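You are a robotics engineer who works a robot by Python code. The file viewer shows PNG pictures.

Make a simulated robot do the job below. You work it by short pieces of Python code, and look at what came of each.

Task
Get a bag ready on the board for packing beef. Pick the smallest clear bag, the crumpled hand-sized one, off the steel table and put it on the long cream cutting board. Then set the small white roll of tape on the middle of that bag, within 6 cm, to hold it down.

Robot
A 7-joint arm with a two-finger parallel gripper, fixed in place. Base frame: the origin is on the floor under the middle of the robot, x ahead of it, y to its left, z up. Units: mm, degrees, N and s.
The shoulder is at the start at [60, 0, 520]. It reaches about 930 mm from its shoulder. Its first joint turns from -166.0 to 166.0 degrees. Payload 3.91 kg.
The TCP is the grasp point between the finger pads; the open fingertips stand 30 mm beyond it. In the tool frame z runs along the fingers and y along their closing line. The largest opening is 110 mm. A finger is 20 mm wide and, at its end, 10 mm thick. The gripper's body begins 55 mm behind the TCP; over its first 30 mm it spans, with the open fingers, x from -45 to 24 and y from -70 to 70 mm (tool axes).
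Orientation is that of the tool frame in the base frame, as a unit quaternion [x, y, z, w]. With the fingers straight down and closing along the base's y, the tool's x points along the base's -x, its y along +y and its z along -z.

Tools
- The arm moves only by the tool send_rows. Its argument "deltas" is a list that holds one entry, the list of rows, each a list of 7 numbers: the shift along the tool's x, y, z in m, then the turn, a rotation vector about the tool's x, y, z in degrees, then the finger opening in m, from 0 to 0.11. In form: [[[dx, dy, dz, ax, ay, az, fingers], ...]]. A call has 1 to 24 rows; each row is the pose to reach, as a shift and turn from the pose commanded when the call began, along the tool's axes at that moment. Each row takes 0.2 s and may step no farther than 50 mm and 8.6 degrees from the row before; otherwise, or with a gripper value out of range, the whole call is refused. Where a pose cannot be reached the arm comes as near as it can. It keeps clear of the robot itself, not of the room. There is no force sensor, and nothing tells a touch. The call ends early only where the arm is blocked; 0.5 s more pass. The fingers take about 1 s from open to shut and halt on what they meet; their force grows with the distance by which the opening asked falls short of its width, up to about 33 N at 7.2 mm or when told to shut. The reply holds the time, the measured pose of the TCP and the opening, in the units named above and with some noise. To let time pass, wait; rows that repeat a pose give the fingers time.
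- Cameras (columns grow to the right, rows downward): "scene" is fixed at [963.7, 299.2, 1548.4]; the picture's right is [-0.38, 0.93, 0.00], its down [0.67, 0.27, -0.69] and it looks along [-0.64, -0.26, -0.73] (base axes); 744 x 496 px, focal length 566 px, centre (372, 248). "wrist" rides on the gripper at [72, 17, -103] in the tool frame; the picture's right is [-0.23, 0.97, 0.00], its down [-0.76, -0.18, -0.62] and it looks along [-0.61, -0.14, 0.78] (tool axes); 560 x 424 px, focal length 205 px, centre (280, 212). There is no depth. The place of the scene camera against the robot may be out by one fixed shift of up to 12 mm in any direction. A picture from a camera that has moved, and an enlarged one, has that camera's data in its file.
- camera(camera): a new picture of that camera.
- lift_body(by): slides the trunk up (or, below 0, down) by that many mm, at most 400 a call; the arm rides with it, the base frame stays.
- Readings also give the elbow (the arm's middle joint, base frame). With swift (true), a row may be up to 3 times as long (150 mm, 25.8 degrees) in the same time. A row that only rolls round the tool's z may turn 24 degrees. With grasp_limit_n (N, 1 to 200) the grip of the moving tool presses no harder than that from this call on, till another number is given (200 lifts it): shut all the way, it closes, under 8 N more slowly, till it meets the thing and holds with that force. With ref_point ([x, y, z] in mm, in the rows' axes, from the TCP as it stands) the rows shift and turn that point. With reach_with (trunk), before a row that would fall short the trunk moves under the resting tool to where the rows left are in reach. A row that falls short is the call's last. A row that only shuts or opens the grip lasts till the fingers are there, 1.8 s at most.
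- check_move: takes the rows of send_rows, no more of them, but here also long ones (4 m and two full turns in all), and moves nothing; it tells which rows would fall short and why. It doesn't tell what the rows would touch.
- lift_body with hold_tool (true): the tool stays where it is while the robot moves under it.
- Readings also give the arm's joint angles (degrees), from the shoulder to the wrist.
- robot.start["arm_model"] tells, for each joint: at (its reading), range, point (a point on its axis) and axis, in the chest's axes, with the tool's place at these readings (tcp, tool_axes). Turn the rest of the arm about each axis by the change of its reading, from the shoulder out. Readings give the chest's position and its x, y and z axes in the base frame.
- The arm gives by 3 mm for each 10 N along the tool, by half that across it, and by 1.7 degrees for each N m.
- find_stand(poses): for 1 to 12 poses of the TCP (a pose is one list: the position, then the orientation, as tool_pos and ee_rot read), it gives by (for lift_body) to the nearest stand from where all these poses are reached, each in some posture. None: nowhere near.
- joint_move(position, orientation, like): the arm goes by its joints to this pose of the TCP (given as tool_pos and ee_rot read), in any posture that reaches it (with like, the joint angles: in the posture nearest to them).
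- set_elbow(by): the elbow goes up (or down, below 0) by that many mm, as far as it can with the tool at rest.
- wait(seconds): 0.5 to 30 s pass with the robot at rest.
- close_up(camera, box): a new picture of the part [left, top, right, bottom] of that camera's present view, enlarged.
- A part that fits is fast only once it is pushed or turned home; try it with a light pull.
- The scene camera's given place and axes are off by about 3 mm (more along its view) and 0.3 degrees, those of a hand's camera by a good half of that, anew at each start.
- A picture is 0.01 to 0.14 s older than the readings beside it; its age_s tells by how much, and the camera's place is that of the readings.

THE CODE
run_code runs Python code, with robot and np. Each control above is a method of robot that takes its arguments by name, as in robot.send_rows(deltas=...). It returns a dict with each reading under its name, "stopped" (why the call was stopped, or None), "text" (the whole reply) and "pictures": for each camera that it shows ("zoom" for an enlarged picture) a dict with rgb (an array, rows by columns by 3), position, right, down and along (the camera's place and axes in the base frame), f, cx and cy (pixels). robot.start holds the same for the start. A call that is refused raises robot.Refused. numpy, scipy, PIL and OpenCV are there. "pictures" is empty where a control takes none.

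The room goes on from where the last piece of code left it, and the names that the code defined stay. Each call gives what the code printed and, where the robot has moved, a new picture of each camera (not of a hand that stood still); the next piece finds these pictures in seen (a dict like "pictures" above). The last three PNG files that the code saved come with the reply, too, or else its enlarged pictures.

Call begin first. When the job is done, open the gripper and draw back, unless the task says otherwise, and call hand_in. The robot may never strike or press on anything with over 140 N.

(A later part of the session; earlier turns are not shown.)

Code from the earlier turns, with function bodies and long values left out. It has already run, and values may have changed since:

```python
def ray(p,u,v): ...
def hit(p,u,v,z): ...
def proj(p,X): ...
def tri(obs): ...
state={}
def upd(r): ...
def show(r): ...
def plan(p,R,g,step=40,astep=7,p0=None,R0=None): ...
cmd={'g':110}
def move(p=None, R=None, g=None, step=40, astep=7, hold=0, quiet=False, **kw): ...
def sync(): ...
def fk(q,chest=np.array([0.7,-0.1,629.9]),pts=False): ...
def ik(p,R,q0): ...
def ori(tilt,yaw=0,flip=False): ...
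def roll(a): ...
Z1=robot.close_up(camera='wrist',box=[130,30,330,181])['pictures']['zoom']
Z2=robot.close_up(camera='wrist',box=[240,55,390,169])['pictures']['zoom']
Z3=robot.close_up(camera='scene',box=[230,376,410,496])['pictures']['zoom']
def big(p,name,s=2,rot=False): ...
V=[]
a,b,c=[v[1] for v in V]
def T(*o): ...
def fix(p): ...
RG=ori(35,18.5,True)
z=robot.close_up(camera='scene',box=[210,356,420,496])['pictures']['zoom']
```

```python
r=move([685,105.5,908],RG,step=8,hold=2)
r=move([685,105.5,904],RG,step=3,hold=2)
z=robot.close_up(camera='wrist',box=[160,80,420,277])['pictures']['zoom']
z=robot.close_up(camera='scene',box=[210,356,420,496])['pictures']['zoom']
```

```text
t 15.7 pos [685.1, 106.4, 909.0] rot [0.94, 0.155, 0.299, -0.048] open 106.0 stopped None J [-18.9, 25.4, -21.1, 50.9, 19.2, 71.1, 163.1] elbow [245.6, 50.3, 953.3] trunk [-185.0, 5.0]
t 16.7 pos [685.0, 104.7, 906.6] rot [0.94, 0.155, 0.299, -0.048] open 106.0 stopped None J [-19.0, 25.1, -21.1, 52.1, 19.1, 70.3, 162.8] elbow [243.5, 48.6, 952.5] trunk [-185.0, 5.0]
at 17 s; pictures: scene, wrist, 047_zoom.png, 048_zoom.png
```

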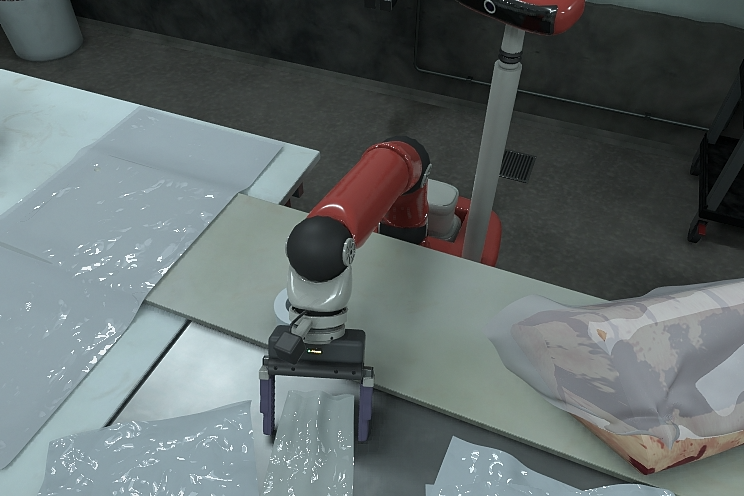

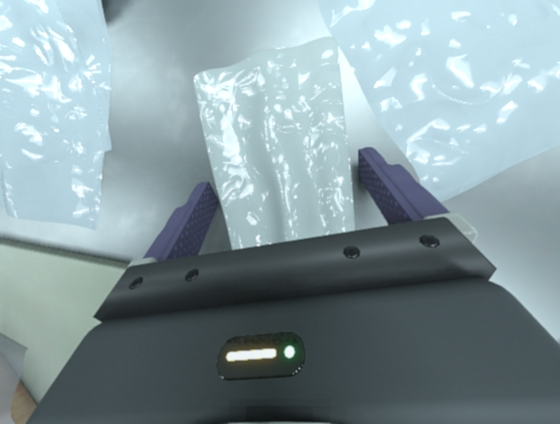

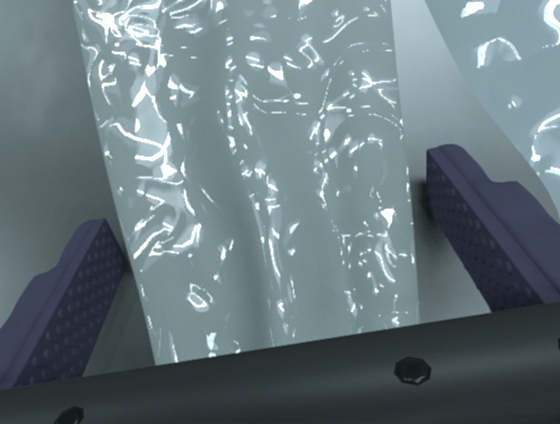

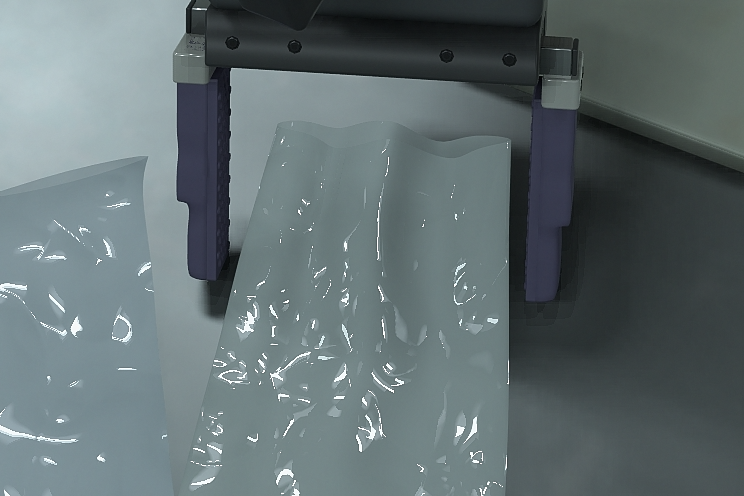

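```python
def grip(g,n=4,**kw):
    g0=cmd['g']
    rows=[[0,0,0,0,0,0,(g0+(g-g0)*i/n)/1000] for i in range(1,n+1)]+[[0,0,0,0,0,0,g/1000]]*2
    r=upd(robot.send_rows(deltas=[rows],**kw)); cmd['g']=g; show(r); return r
r=move([685,105.5,902.5],RG,step=3,hold=1)
grip(65,n=4,grasp_limit_n=8)
z=robot.close_up(camera='wrist',box=[160,60,420,257])['pictures']['zoom']
z=robot.close_up(camera='scene',box=[210,356,420,496])['pictures']['zoom']
```

```text
t 17.2 pos [684.7, 104.7, 906.2] rot [0.94, 0.152, 0.301, -0.048] open 105.9 stopped None J [-19.2, 24.7, -21.1, 52.8, 19.1, 69.6, 162.9] elbow [240.5, 47.9, 955.3] trunk [-185.0, 5.0]
t 22.2 pos [683.3, 104.7, 905.2] rot [0.94, 0.152, 0.301, -0.048] open 64.6 stopped None J [-19.2, 24.6, -21.1, 53.0, 19.1, 69.4, 162.9] elbow [244.0, 47.4, 951.9] trunk [-185.0, 5.0]
at 22 s; pictures: scene, wrist, 052_zoom.png, 053_zoom.png
```

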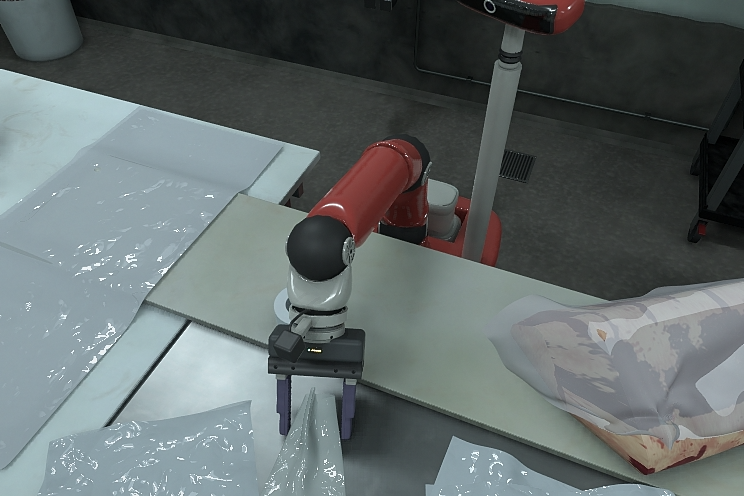

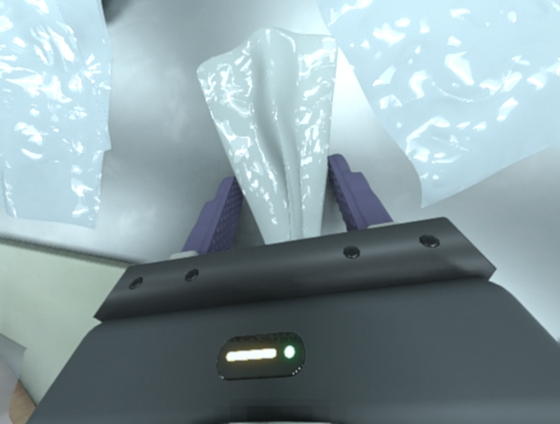

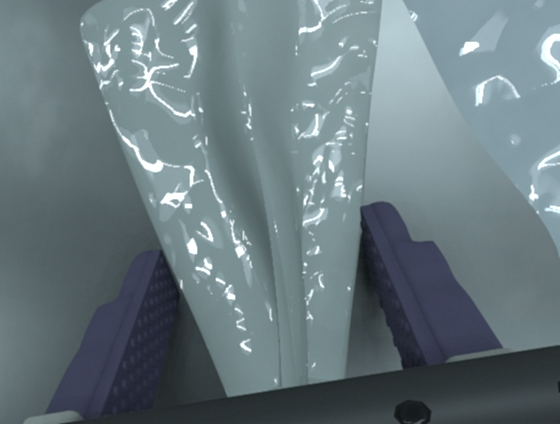

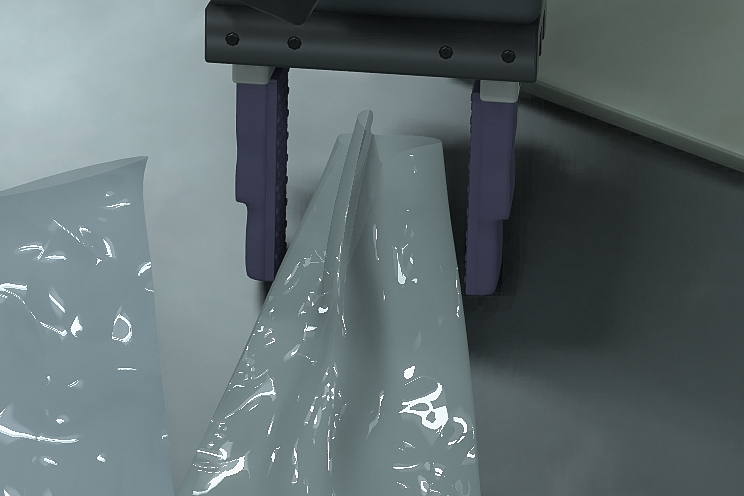

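```python
grip(30,n=3)
z=robot.close_up(camera='wrist',box=[160,20,420,217])['pictures']['zoom']
z=robot.close_up(camera='scene',box=[210,356,420,496])['pictures']['zoom']
```

```text
t 26.0 pos [683.2, 105.2, 905.2] rot [0.94, 0.154, 0.3, -0.049] open 29.7 stopped None J [-19.0, 24.7, -21.0, 52.9, 19.2, 69.6, 162.6] elbow [243.8, 51.0, 958.1] trunk [-185.0, 5.0]
at 26 s; pictures: scene, wrist, 056_zoom.png, 057_zoom.png
```

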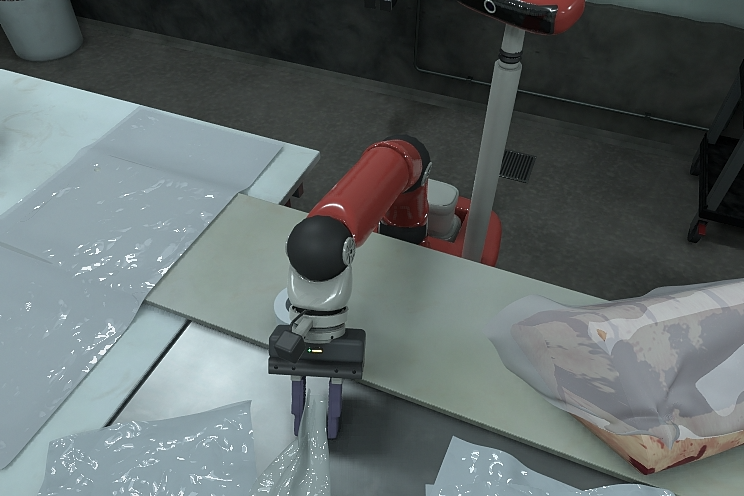

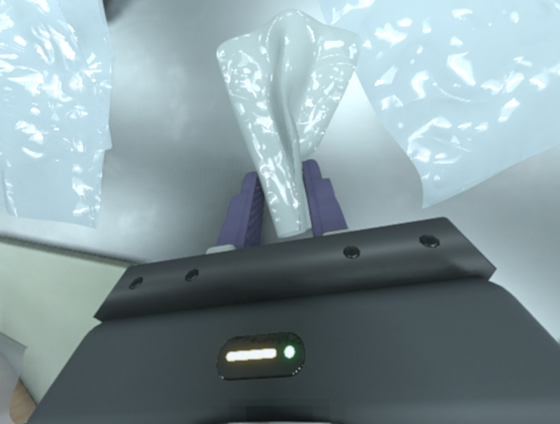

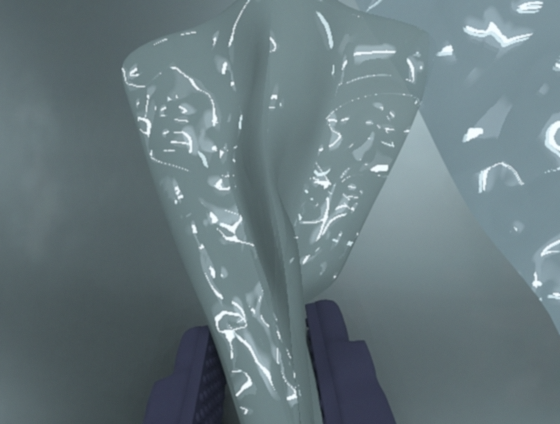

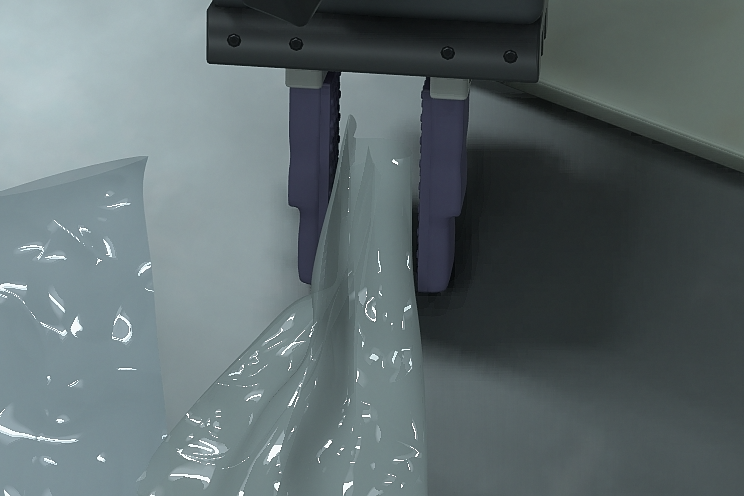

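```python
grip(10,n=2)
z=robot.close_up(camera='scene',box=[210,356,420,496])['pictures']['zoom']
r=move([680,106,930],RG,step=8,hold=1)
z=robot.close_up(camera='wrist',box=[160,0,420,197])['pictures']['zoom']
z=robot.close_up(camera='scene',box=[210,356,420,496])['pictures']['zoom']
```

```text
t 28.4 pos [683.7, 105.6, 906.1] rot [0.94, 0.155, 0.299, -0.049] open 8.2 stopped None J [-19.0, 24.9, -21.0, 52.5, 19.2, 70.0, 162.7] elbow [242.1, 47.9, 955.1] trunk [-185.0, 5.0]
t 29.8 pos [679.3, 104.5, 930.6] rot [0.94, 0.155, 0.299, -0.049] open 9.9 stopped None J [-18.0, 26.0, -21.1, 45.9, 19.5, 75.2, 163.8] elbow [253.3, 50.0, 951.2] trunk [-185.0, 5.0]
at 30 s; pictures: scene, wrist, 060_zoom.png, 062_zoom.png, 063_zoom.png
```

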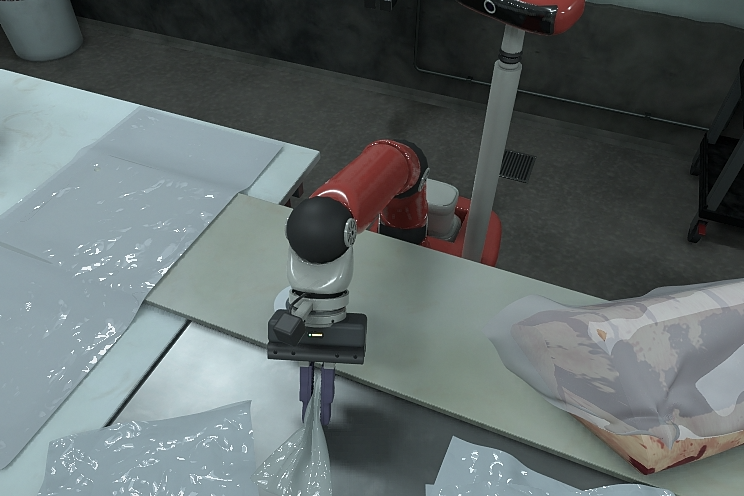

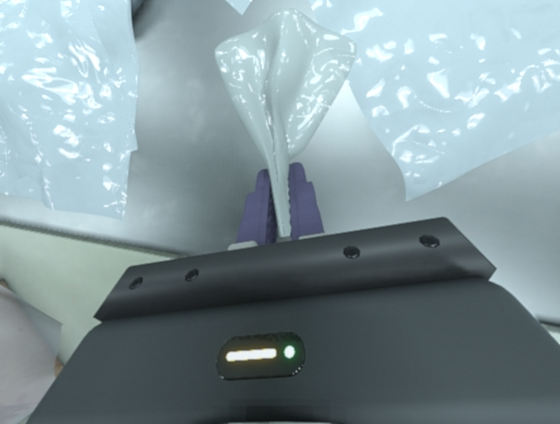

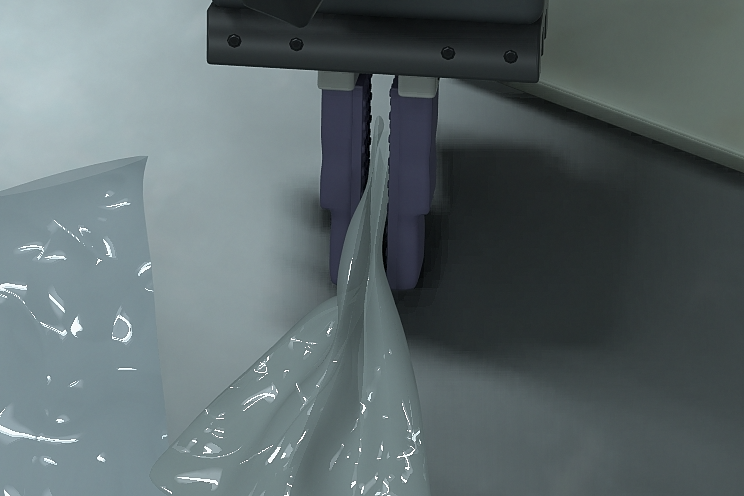

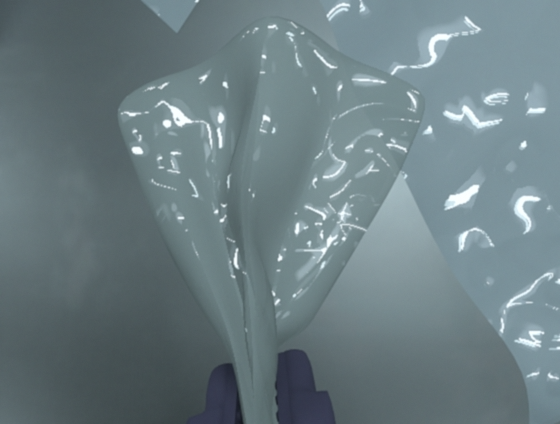

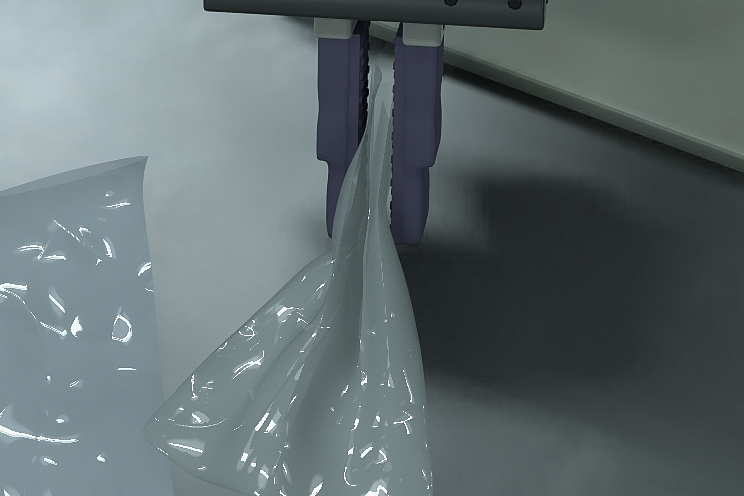

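```python
def chk(wps,g=None):
    rows=[]
    for p,R in wps:
        dp=cmd['R'].inv().apply(np.array(p,float)-cmd['p']); rv=(cmd['R'].inv()*R).as_rotvec(degrees=True)
        rows.append(list(map(float,list(dp/1000)+list(rv)+[(cmd['g'] if g is None else g)/1000])))
    t=robot.check_move(deltas=[rows])['text']; print(t); return t
RP=ori(35,22,True)
wps=[([650,112,975],ori(37,19,True)),([540,130,985],ori(36,21,True)),([440,135,965],RP)]
t=chk(wps+[([440,135,916],RP)])
if t.startswith('every'):
    for p,R in wps: r=move(p,R,step=20)
    z=robot.close_up(camera='scene',box=[260,190,530,370])['pictures']['zoom']
```

```text
every row is in reach
t 30.8 pos [648.8, 111.6, 975.6] rot [0.934, 0.157, 0.315, -0.053] open 9.9 stopped None J [-19.3, 22.8, -21.3, 43.5, 18.6, 78.6, 165.4] elbow [232.9, 45.5, 962.0] trunk [-185.0, 5.0]
t 32.4 pos [540.1, 130.6, 985.7] rot [0.934, 0.173, 0.307, -0.054] open 9.9 stopped None J [-31.1, 3.8, -19.5, 66.8, 6.7, 73.6, 171.3] elbow [118.7, 19.7, 999.8] trunk [-185.0, 5.0]
t 36.1 pos [438.7, 135.5, 966.4] rot [0.935, 0.185, 0.297, -0.06] open 9.9 stopped None J [-107.9, 30.4, -132.1, 86.3, 46.5, 85.4, 143.2] elbow [36.3, 170.1, 964.1] trunk [-185.0, 5.0]
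at 36 s; pictures: scene, wrist, 069_zoom.png
```

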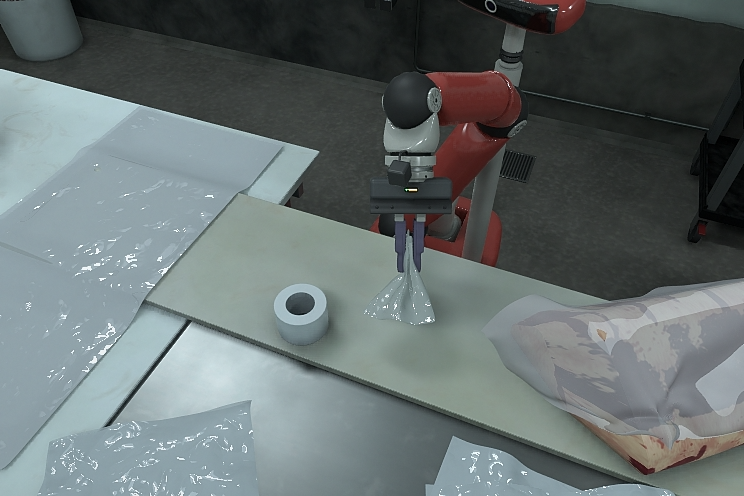

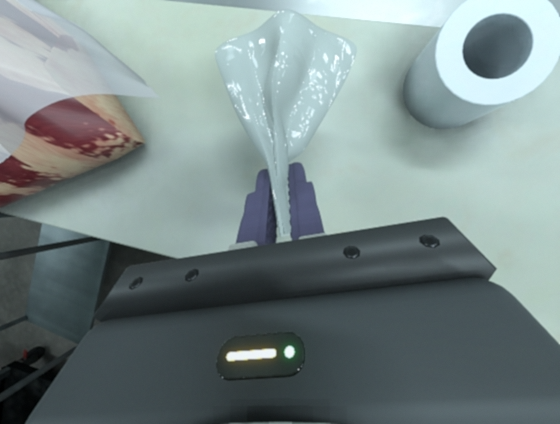

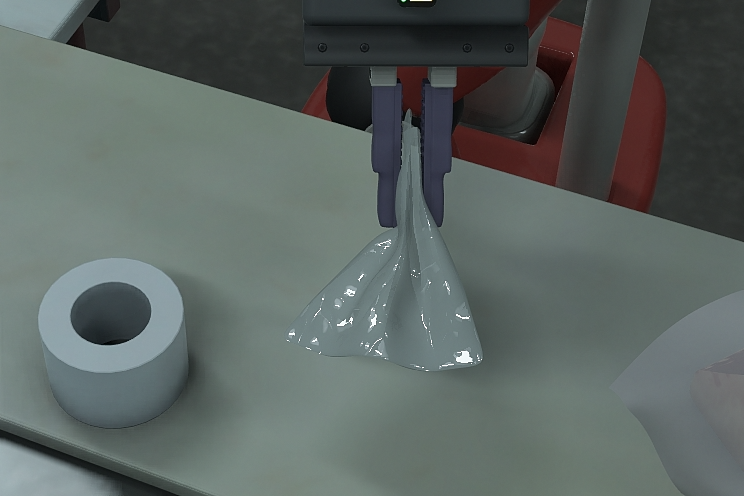

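```python
r=move([440,135,930],RP,step=12)
r=move([440,135,917],RP,step=5,hold=1)
z=robot.close_up(camera='scene',box=[310,230,500,357])['pictures']['zoom']
```

```text
t 37.1 pos [438.8, 135.1, 931.0] rot [0.935, 0.185, 0.296, -0.06] open 9.9 stopped None J [-106.4, 34.9, -132.9, 93.8, 50.9, 83.6, 137.9] elbow [33.2, 192.2, 952.1] trunk [-185.0, 5.0]
t 37.9 pos [438.1, 135.1, 919.7] rot [0.935, 0.184, 0.298, -0.059] open 9.9 stopped None J [-106.9, 35.9, -133.1, 96.5, 51.6, 82.2, 136.6] elbow [27.0, 199.5, 949.6] trunk [-185.0, 5.0]
at 38 s; pictures: scene, wrist, 073_zoom.png
```

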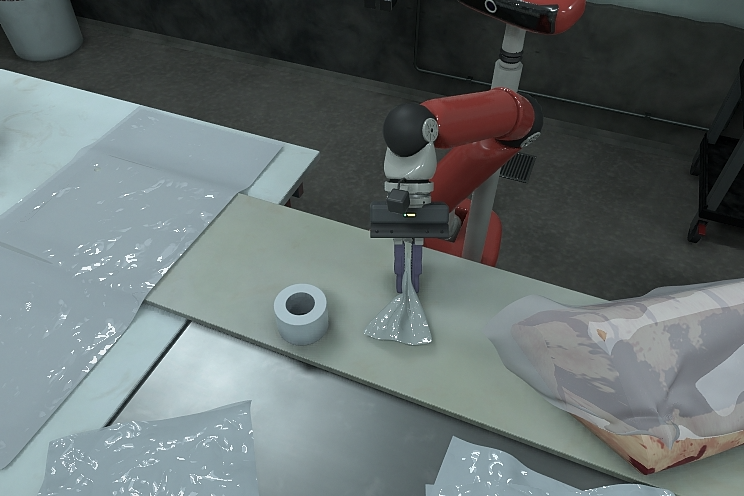

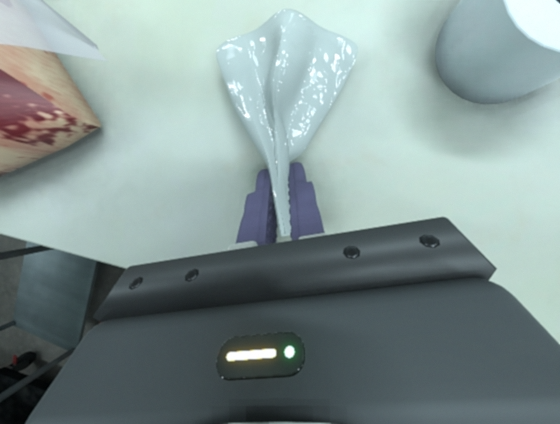

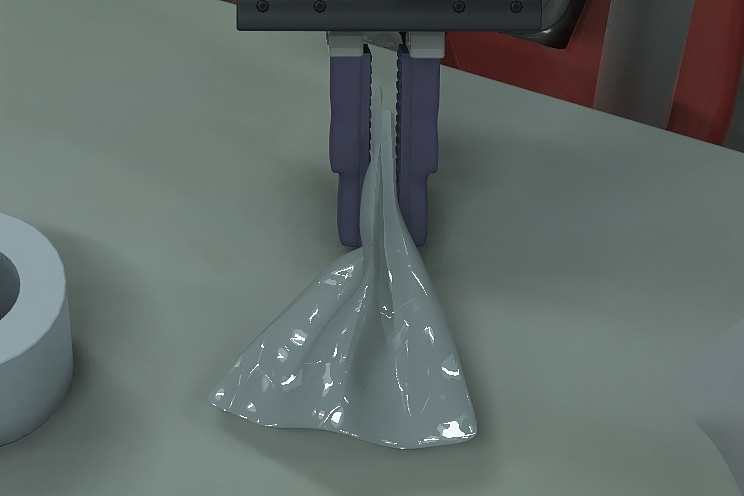

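```python
r=move([440,135,916],RP,step=5)
grip(60,n=4)
z=robot.close_up(camera='scene',box=[310,230,500,357])['pictures']['zoom']
grip(110,n=4)
z=robot.close_up(camera='scene',box=[310,230,500,357])['pictures']['zoom']
```

```text
t 38.3 pos [438.0, 135.1, 919.7] rot [0.934, 0.184, 0.299, -0.059] open 9.9 stopped None J [-107.0, 35.9, -133.2, 96.6, 51.7, 82.1, 136.6] elbow [28.9, 197.9, 947.7] trunk [-185.0, 5.0]
t 40.5 pos [438.5, 132.4, 919.5] rot [0.935, 0.181, 0.3, -0.055] open 59.2 stopped None J [-106.8, 36.1, -133.2, 96.6, 51.5, 82.1, 136.7] elbow [26.4, 199.9, 948.0] trunk [-185.0, 5.0]
t 42.7 pos [436.9, 134.6, 919.5] rot [0.934, 0.184, 0.3, -0.06] open 109.6 stopped None J [-107.0, 36.0, -133.3, 96.7, 51.7, 82.2, 136.4] elbow [27.3, 200.6, 948.6] trunk [-185.0, 5.0]
at 43 s; pictures: scene, wrist, 077_zoom.png, 079_zoom.png
```

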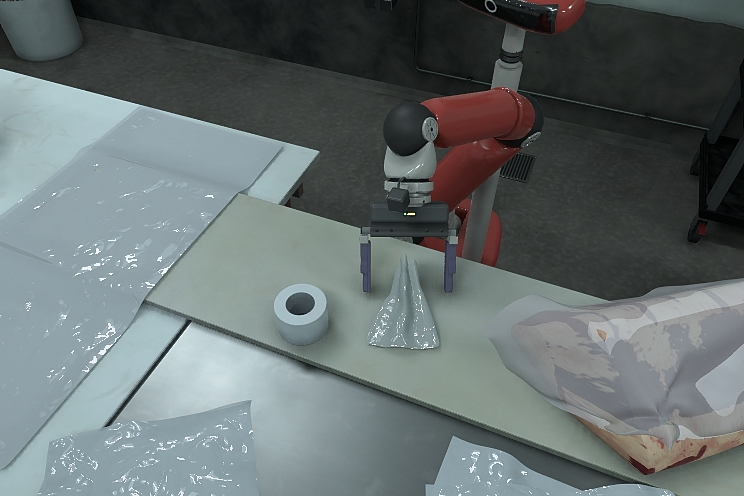

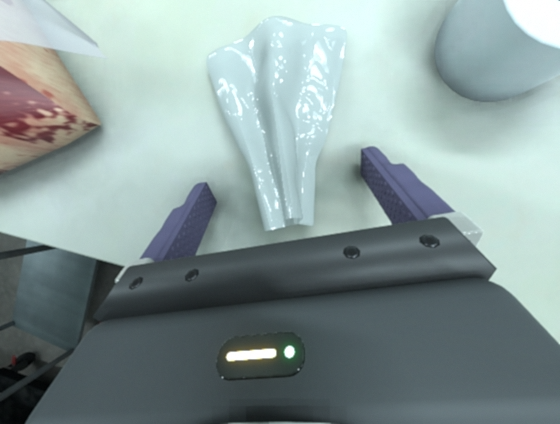

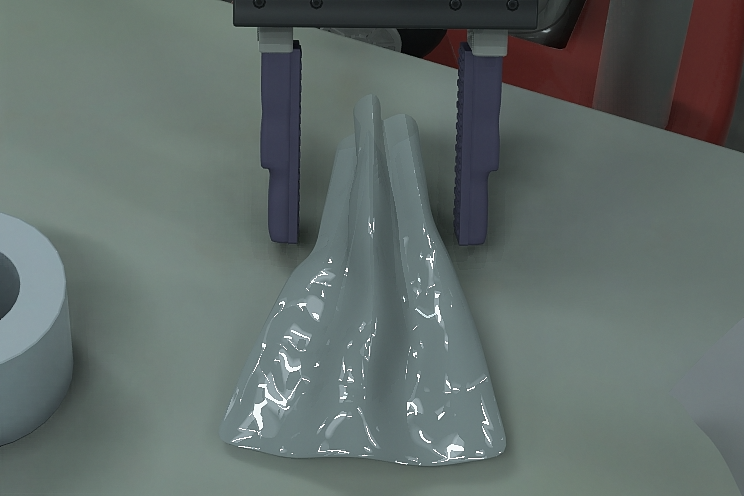

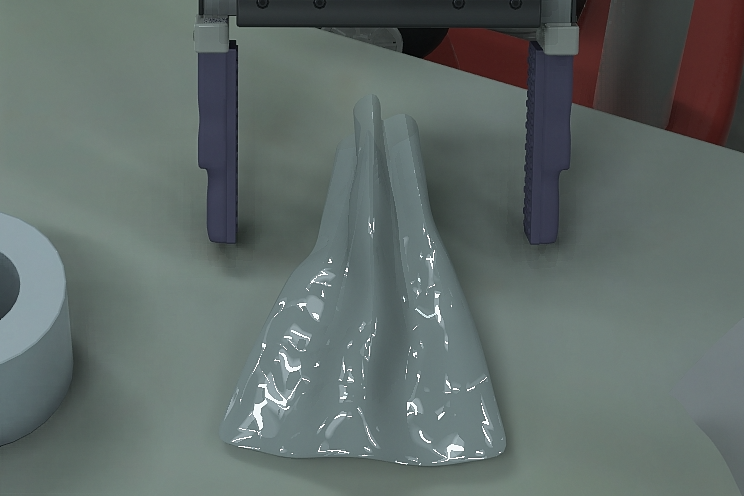

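```python
r=move([425,129,975],RP,step=15)
r=move([425,115,1010],ori(38,22,True),step=20,hold=1)
A=fix(robot.camera(camera='wrist')['pictures']['wrist'])
c=proj(A,[475,150,895]); l=int(c[0]-90); t=int(c[1]-68)
ZA=fix(robot.close_up(camera='wrist',box=[l,t,l+180,t+136])['pictures']['zoom'])
r=move([450,20,1020],ori(36,18,True),step=25,hold=1)
B=fix(robot.camera(camera='wrist')['pictures']['wrist'])
c=proj(B,[475,150,895]); l=max(0,int(c[0]-90)); t=max(0,int(c[1]-68))
ZB=fix(robot.close_up(camera='wrist',box=[l,t,l+180,t+136])['pictures']['zoom'])
ZS=robot.close_up(camera='scene',box=[320,240,500,360])['pictures']['zoom']
big(ZA,'za.png');big(ZB,'zb.png');big(ZS,'zs.png',1)
```

```text
t 44.1 pos [424.7, 128.9, 974.9] rot [0.935, 0.183, 0.299, -0.058] open 109.9 stopped None J [-105.4, 33.3, -135.6, 86.3, 50.0, 89.9, 140.4] elbow [35.1, 182.1, 960.0] trunk [-185.0, 5.0]
t 45.0 pos [423.5, 115.4, 1011.2] rot [0.928, 0.181, 0.32, -0.062] open 109.9 stopped None J [-103.9, 30.4, -136.8, 80.0, 50.3, 92.2, 141.4] elbow [44.6, 166.0, 968.5] trunk [-185.0, 5.0]
t 46.3 pos [447.5, 20.4, 1019.3] rot [0.938, 0.151, 0.307, -0.05] open 109.9 stopped None J [-97.0, 20.6, -132.4, 74.9, 43.1, 91.6, 139.8] elbow [73.0, 110.7, 990.1] trunk [-185.0, 5.0]
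at 46 s; pictures: scene, wrist, za.png, zb.png, zs.png
```

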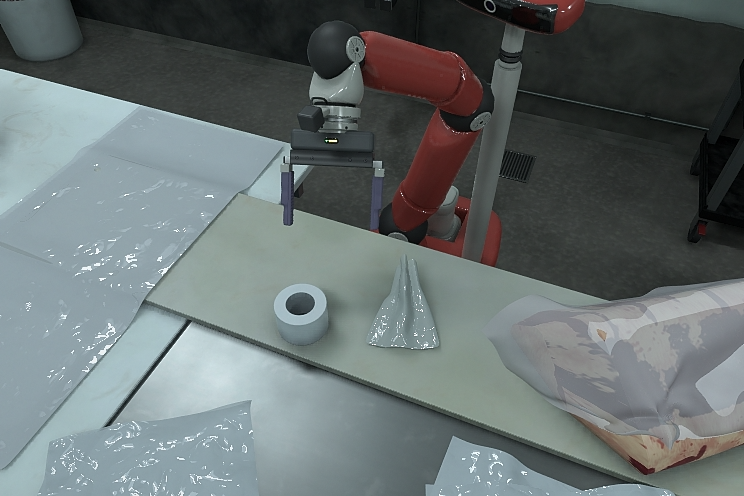

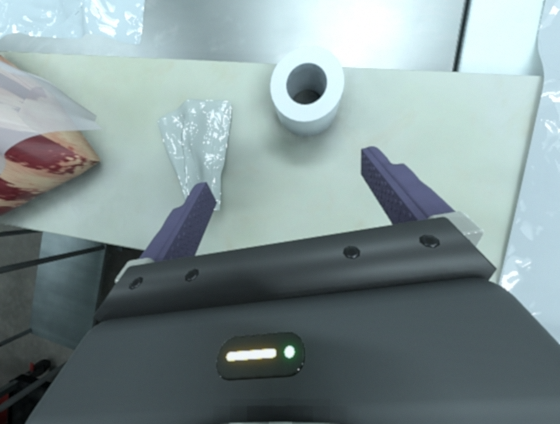

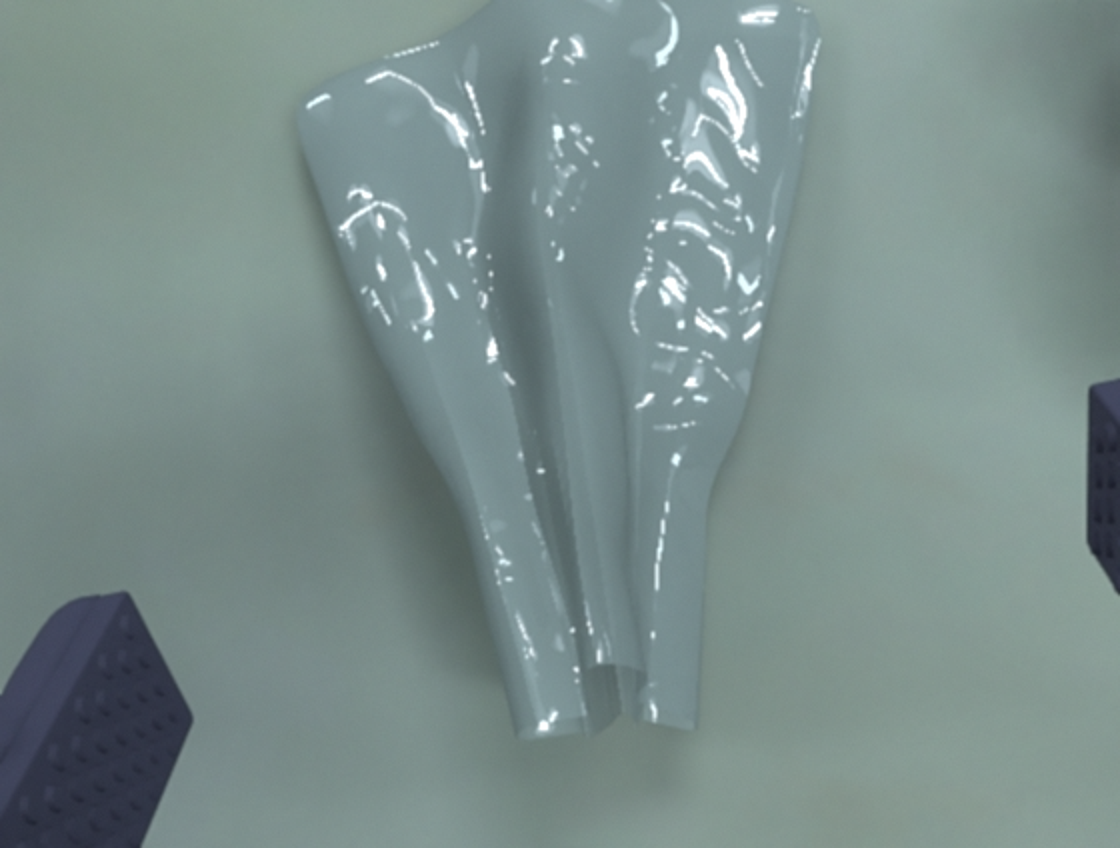

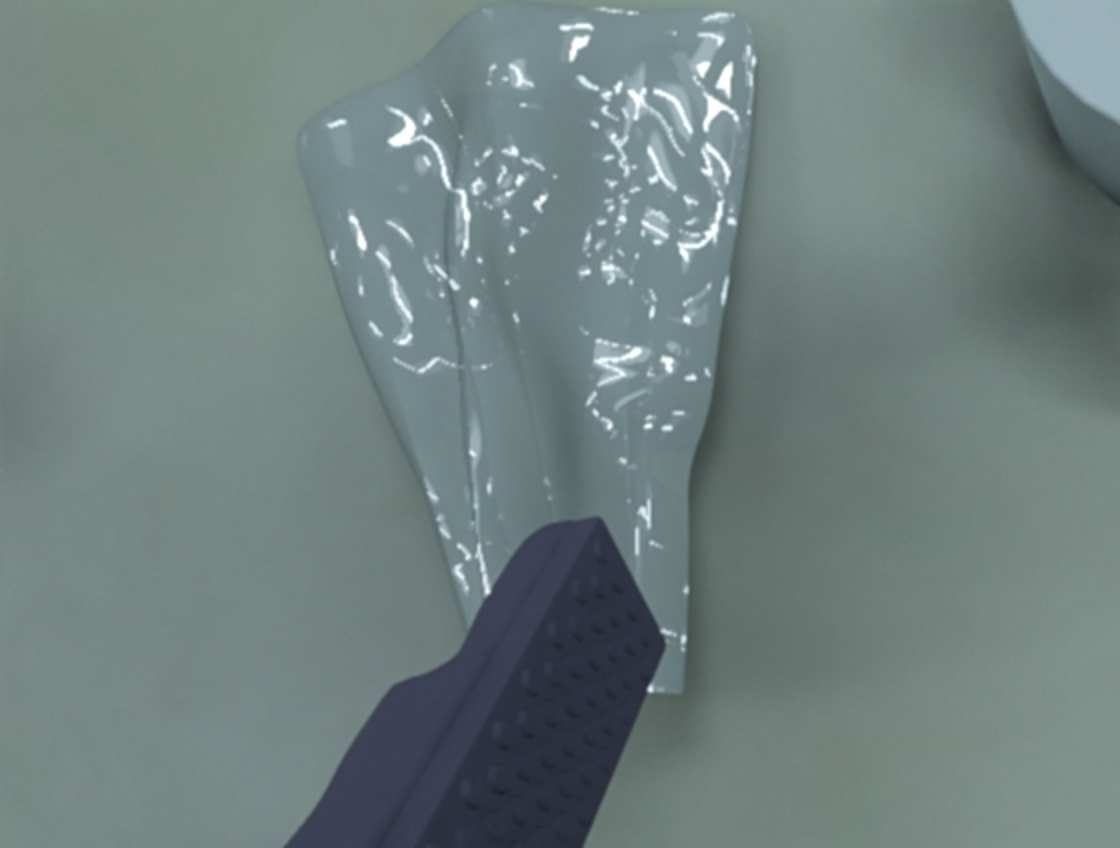

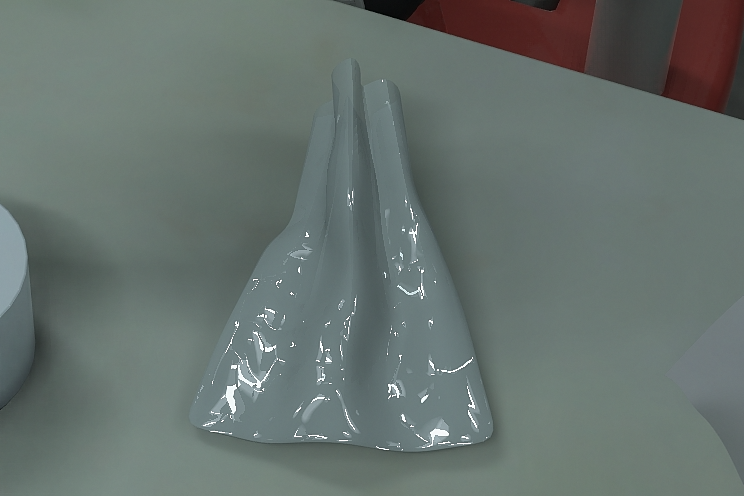

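```python
def T2(*o): return tri([(p,u/s,v/s) for p,u,v,s in o])
print('far lo',T2((ZA,815,14,2),(ZB,750,20,2),(ZS,192,422,1)))
print('far hi',T2((ZA,299,108,2),(ZB,299,138,2),(ZS,491,437,1)))
print('near lo',T2((ZA,697,728,2),(ZB,683,692,2),(ZS,320,108,1)))
print('near hi',T2((ZA,518,738,2),(ZS,398,85,1)))
print('ridge near',T2((ZA,602,663,2),(ZS,349,59,1)))
print('ridge far',T2((ZB,490,8,2),(ZS,335,441,1)))
ZT=fix(robot.close_up(camera='wrist',box=[240,38,380,144])['pictures']['zoom'])
ZTS=robot.close_up(camera='scene',box=[240,272,360,352])['pictures']['zoom']
big(ZT,'zt.png');big(ZTS,'zts.png',1)
```

```text
far lo (array([558.5, 121.3, 893.5]), [array([-5.4,  0.4]), array([-3.3,  2.6]), array([-10.6,   0.4])])
far hi (array([527.5, 216.7, 894.6]), [array([-3.7, -0.3]), array([-1.9,  2.4]), array([-7.1,  2.5])])
near lo (array([423.4, 115. , 905.9]), [array([-6.4,  0.4]), array([-4.7,  4. ]), array([-11.7,   3.2])])
near hi (array([415. , 143.5, 922.9]), [array([-6.3,  1.8]), array([-6.3,  1.1])])
ridge near (array([429.6, 128.7, 945.5]), [array([-8. ,  1.9]), array([-7.2,  0.7])])
ridge far (array([553.3, 171.6, 902.8]), [array([-4.2,  2.3]), array([-5.4,  2.1])])
at 46 s; pictures: zt.png, zts.png
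```

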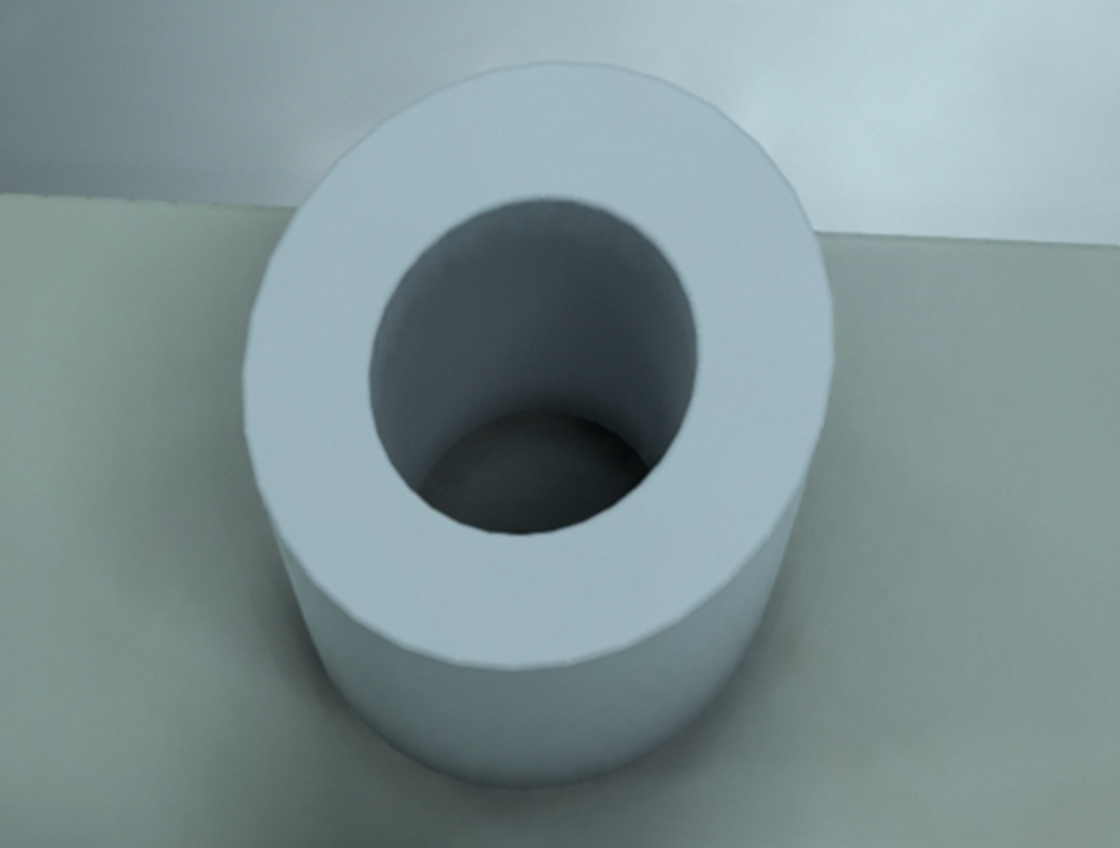

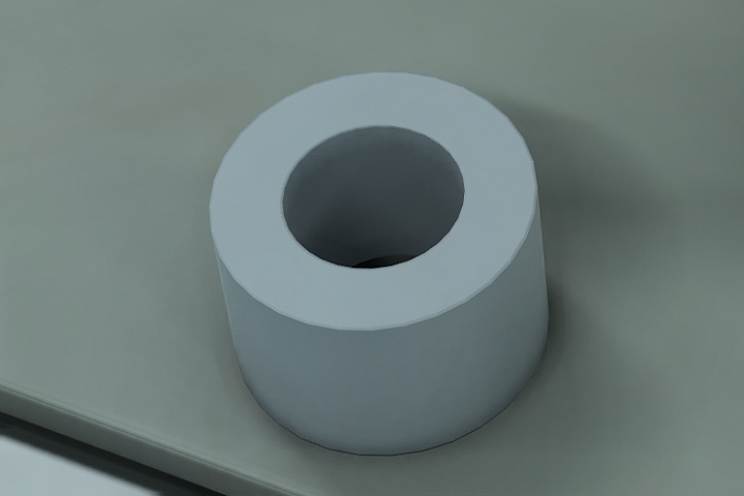

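```python
print('tape',T2((ZT,533,368,2),(ZTS,373.5,198,1),(Z1,329,468,2)))
wps=[([400,-20,955],ori(36,10,True))]
t=chk(wps)
r=move(*wps[0],step=25,hold=1)
C=fix(robot.camera(camera='wrist')['pictures']['wrist'])
c=proj(C,[480,150,905]); l=max(0,int(c[0]-120)); t=max(0,int(c[1]-91))
ZC=fix(robot.close_up(camera='wrist',box=[l,t,l+240,t+182])['pictures']['zoom'])
big(ZC,'zc.png')
```

```text
tape (array([561.5,  26.2, 936.6]), [array([-6.8,  5.8]), array([-12.1,  -1.3]), array([2.2, 0.5])])
every row is in reach
t 47.6 pos [398.2, -20.8, 956.0] rot [0.946, 0.085, 0.313, -0.029] open 109.9 stopped None J [-98.2, 32.0, -147.1, 96.0, 48.0, 88.9, 128.6] elbow [54.1, 170.0, 966.1] trunk [-185.0, 5.0]
at 48 s; pictures: scene, wrist, zc.png
```

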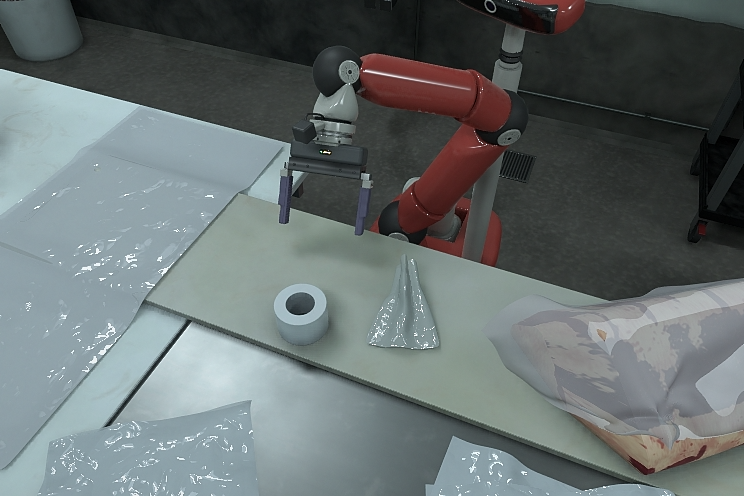

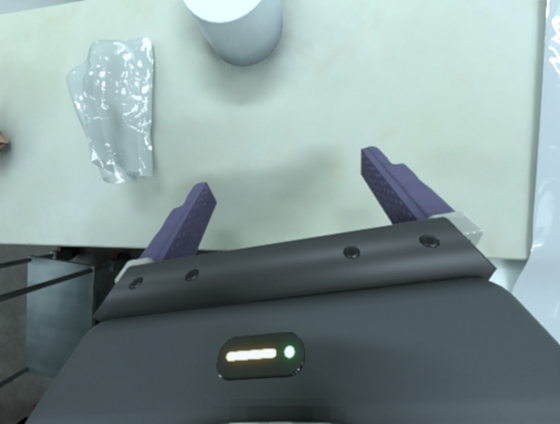

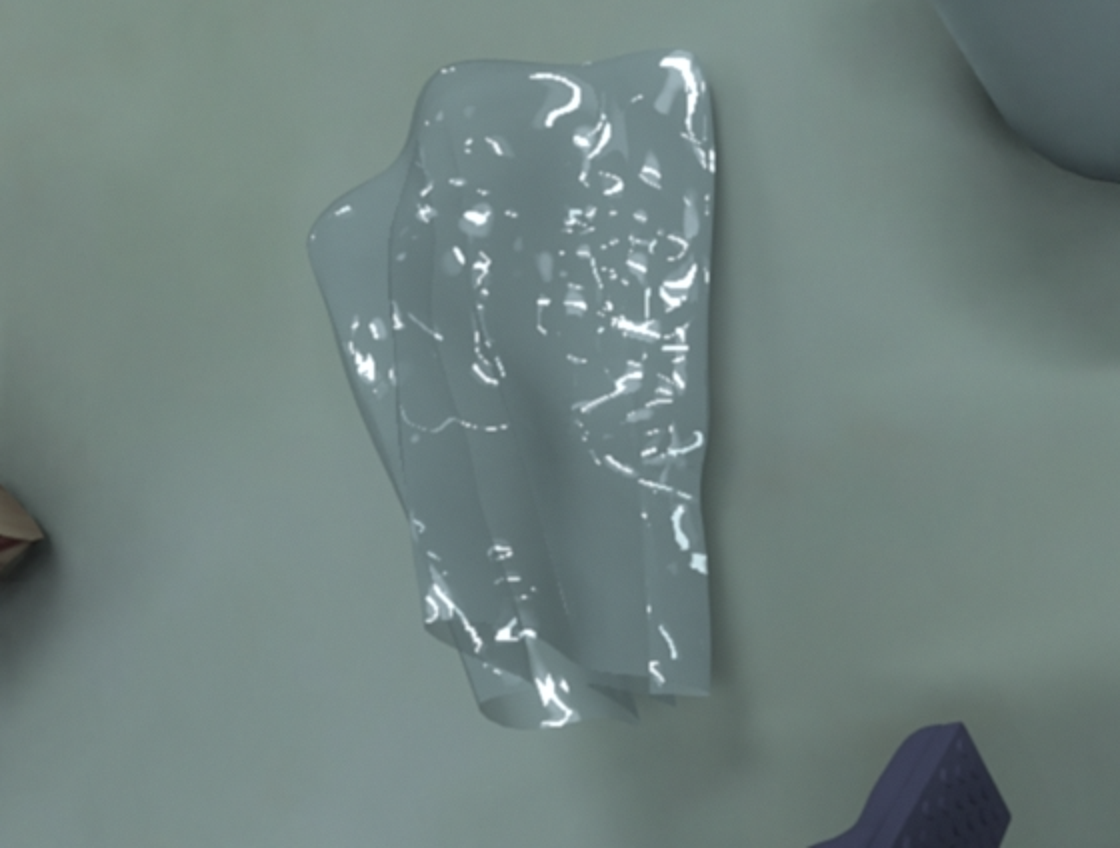

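```python
print('ridge near',T2((ZA,602,663,2),(ZC,425,628,2)),T2((ZA,602,663,2),(ZC,425,628,2),(ZS,349,59,1)))
print('near lo',T2((ZA,697,728,2),(ZC,711,695,2)))
print('far hi',T2((ZA,299,108,2),(ZC,308,238,2)))
print('far lo',T2((ZA,815,14,2),(ZC,700,58,2)))
# ridge plane from the top view
o=ZA['position']; d1=ray(ZA,602/2,663/2)[1]; d2=ray(ZA,550/2,60/2)[1]; n=np.cross(d1,d2)
for uv in [(425,628),(410,520),(400,420),(392,320),(390,240),(410,150),(435,72)]:
    oo,d=ray(ZC,uv[0]/2,uv[1]/2); print(uv,oo+d*((o-oo)@n)/(d@n))
```

```text
ridge near (array([430.4, 126.3, 946.5]), [array([-0.2,  0.6]), array([ 0.1, -0.6])]) (array([429.9, 128.6, 945.2]), [array([-7.2,  0.9]), array([-1.6,  1.8]), array([-8. ,  1.7])])
near lo (array([424.4, 113. , 902. ]), [array([ 0.3, -0.8]), array([-0.1,  0.8])])
far hi (array([528.9, 215.4, 893.8]), [array([ 0.8, -2.3]), array([0.3, 2.3])])
far lo (array([560.5, 119.6, 890.6]), [array([ 0.1, -0.1]), array([-0. ,  0.1])])
(425, 628) [430.2 126.1 946.7]
(410, 520) [448.7 132.2 943.2]
(400, 420) [466.9 138.2 939.1]
(392, 320) [486.4 144.7 934.3]
(390, 240) [503.3 150.5 929.3]
(410, 150) [527.6 159.4 917.6]
(435, 72) [553.2 168.9 903.9]
at 48 s; pictures: none, as the robot has not moved
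```

```python
for uv in [(525,420),(637,420),(415,420),(742,420),(560,580),(640,580),(487,580),(703,580)]:
    print(uv,hit(ZA,uv[0]/2,uv[1]/2,895),hit(ZA,uv[0]/2,uv[1]/2,910))
RS=ori(14,21,True)
wps=[([420,40,1000],ori(28,18,True)),([468,139,1000],ori(20,21,True)),([470,140,975],RS),([470,140,920],RS)]
chk(wps)
for p,R in wps: print(ik(np.array(p),R,state['r']['joint angles']))
```

```text
(525, 420) [475.4 158.1 895. ] [472.2 154.4 910. ]
(637, 420) [479.1 136.7 895. ] [475.7 134.3 910. ]
(415, 420) [471.8 179.7 895. ] [468.8 174.6 910. ]
(742, 420) [482.5 117.1 895. ] [478.8 115.9 910. ]
(560, 580) [446.6 145.2 895. ] [445.2 142.2 910. ]
(640, 580) [449.5 129.9 895. ] [447.9 128.  910. ]
(487, 580) [443.9 159.3 895. ] [442.7 155.5 910. ]
(703, 580) [451.7 118.1 895. ] [450.  116.9 910. ]
every row is in reach
(array([ -92.9,   26.6, -132.7,   76.5,   43.5,  100.4,  138.2]), np.float64(0.0018883389705620591))
(array([ -70. ,   33.9, -114.1,   57.4,   55.2,  113.5,  147.4]), np.float64(0.005531432968720673))
(array([ -68.9,   34.7, -109.9,   58.5,   51. ,  115. ,  146.9]), np.float64(0.0061242118427701905))
(array([ -77.2,   38.9, -114.7,   73.9,   50. ,  107.2,  141. ]), np.float64(0.0029127832572639362))
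at 48 s; pictures: scene, wrist
```

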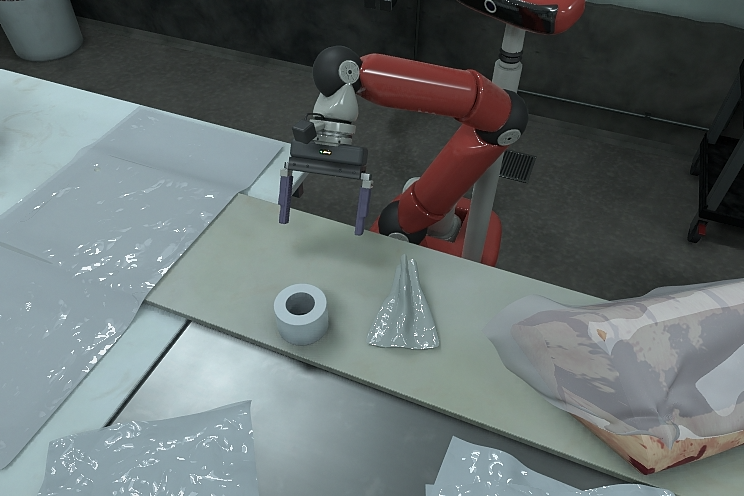

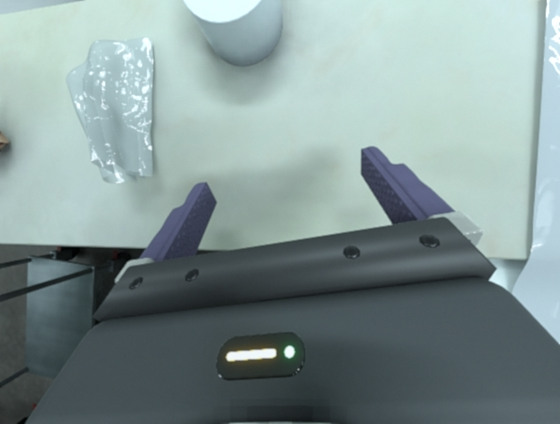

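```python
RS=ori(20,21,True)
r=move([420,40,1000],ori(28,18,True),g=110,step=25)
r=move([474,142,995],ori(22,21,True),g=20,step=25,hold=2)
r=move([477,143,975],RS,step=10,hold=1)
z=robot.close_up(camera='wrist',box=[190,70,380,214])['pictures']['zoom']
z=robot.close_up(camera='scene',box=[320,230,500,350])['pictures']['zoom']
```

```text
t 48.9 pos [420.5, 38.4, 1000.2] rot [0.958, 0.152, 0.239, -0.038] open 109.9 stopped None J [-93.4, 25.9, -133.1, 76.5, 43.0, 100.2, 138.1] elbow [77.9, 142.1, 975.1] trunk [-185.0, 5.0]
t 50.8 pos [474.3, 141.0, 995.7] rot [0.965, 0.18, 0.188, -0.035] open 82.8 stopped None J [-76.6, 27.4, -106.6, 60.0, 44.8, 104.8, 151.5] elbow [135.5, 148.6, 965.5] trunk [-185.0, 5.0]
t 52.1 pos [475.8, 142.0, 975.1] rot [0.968, 0.181, 0.173, -0.031] open 61.7 stopped None J [-77.8, 28.6, -106.7, 63.6, 43.9, 103.6, 150.1] elbow [129.5, 159.2, 962.5] trunk [-185.0, 5.0]
at 52 s; pictures: scene, wrist, 102_zoom.png, 103_zoom.png
```

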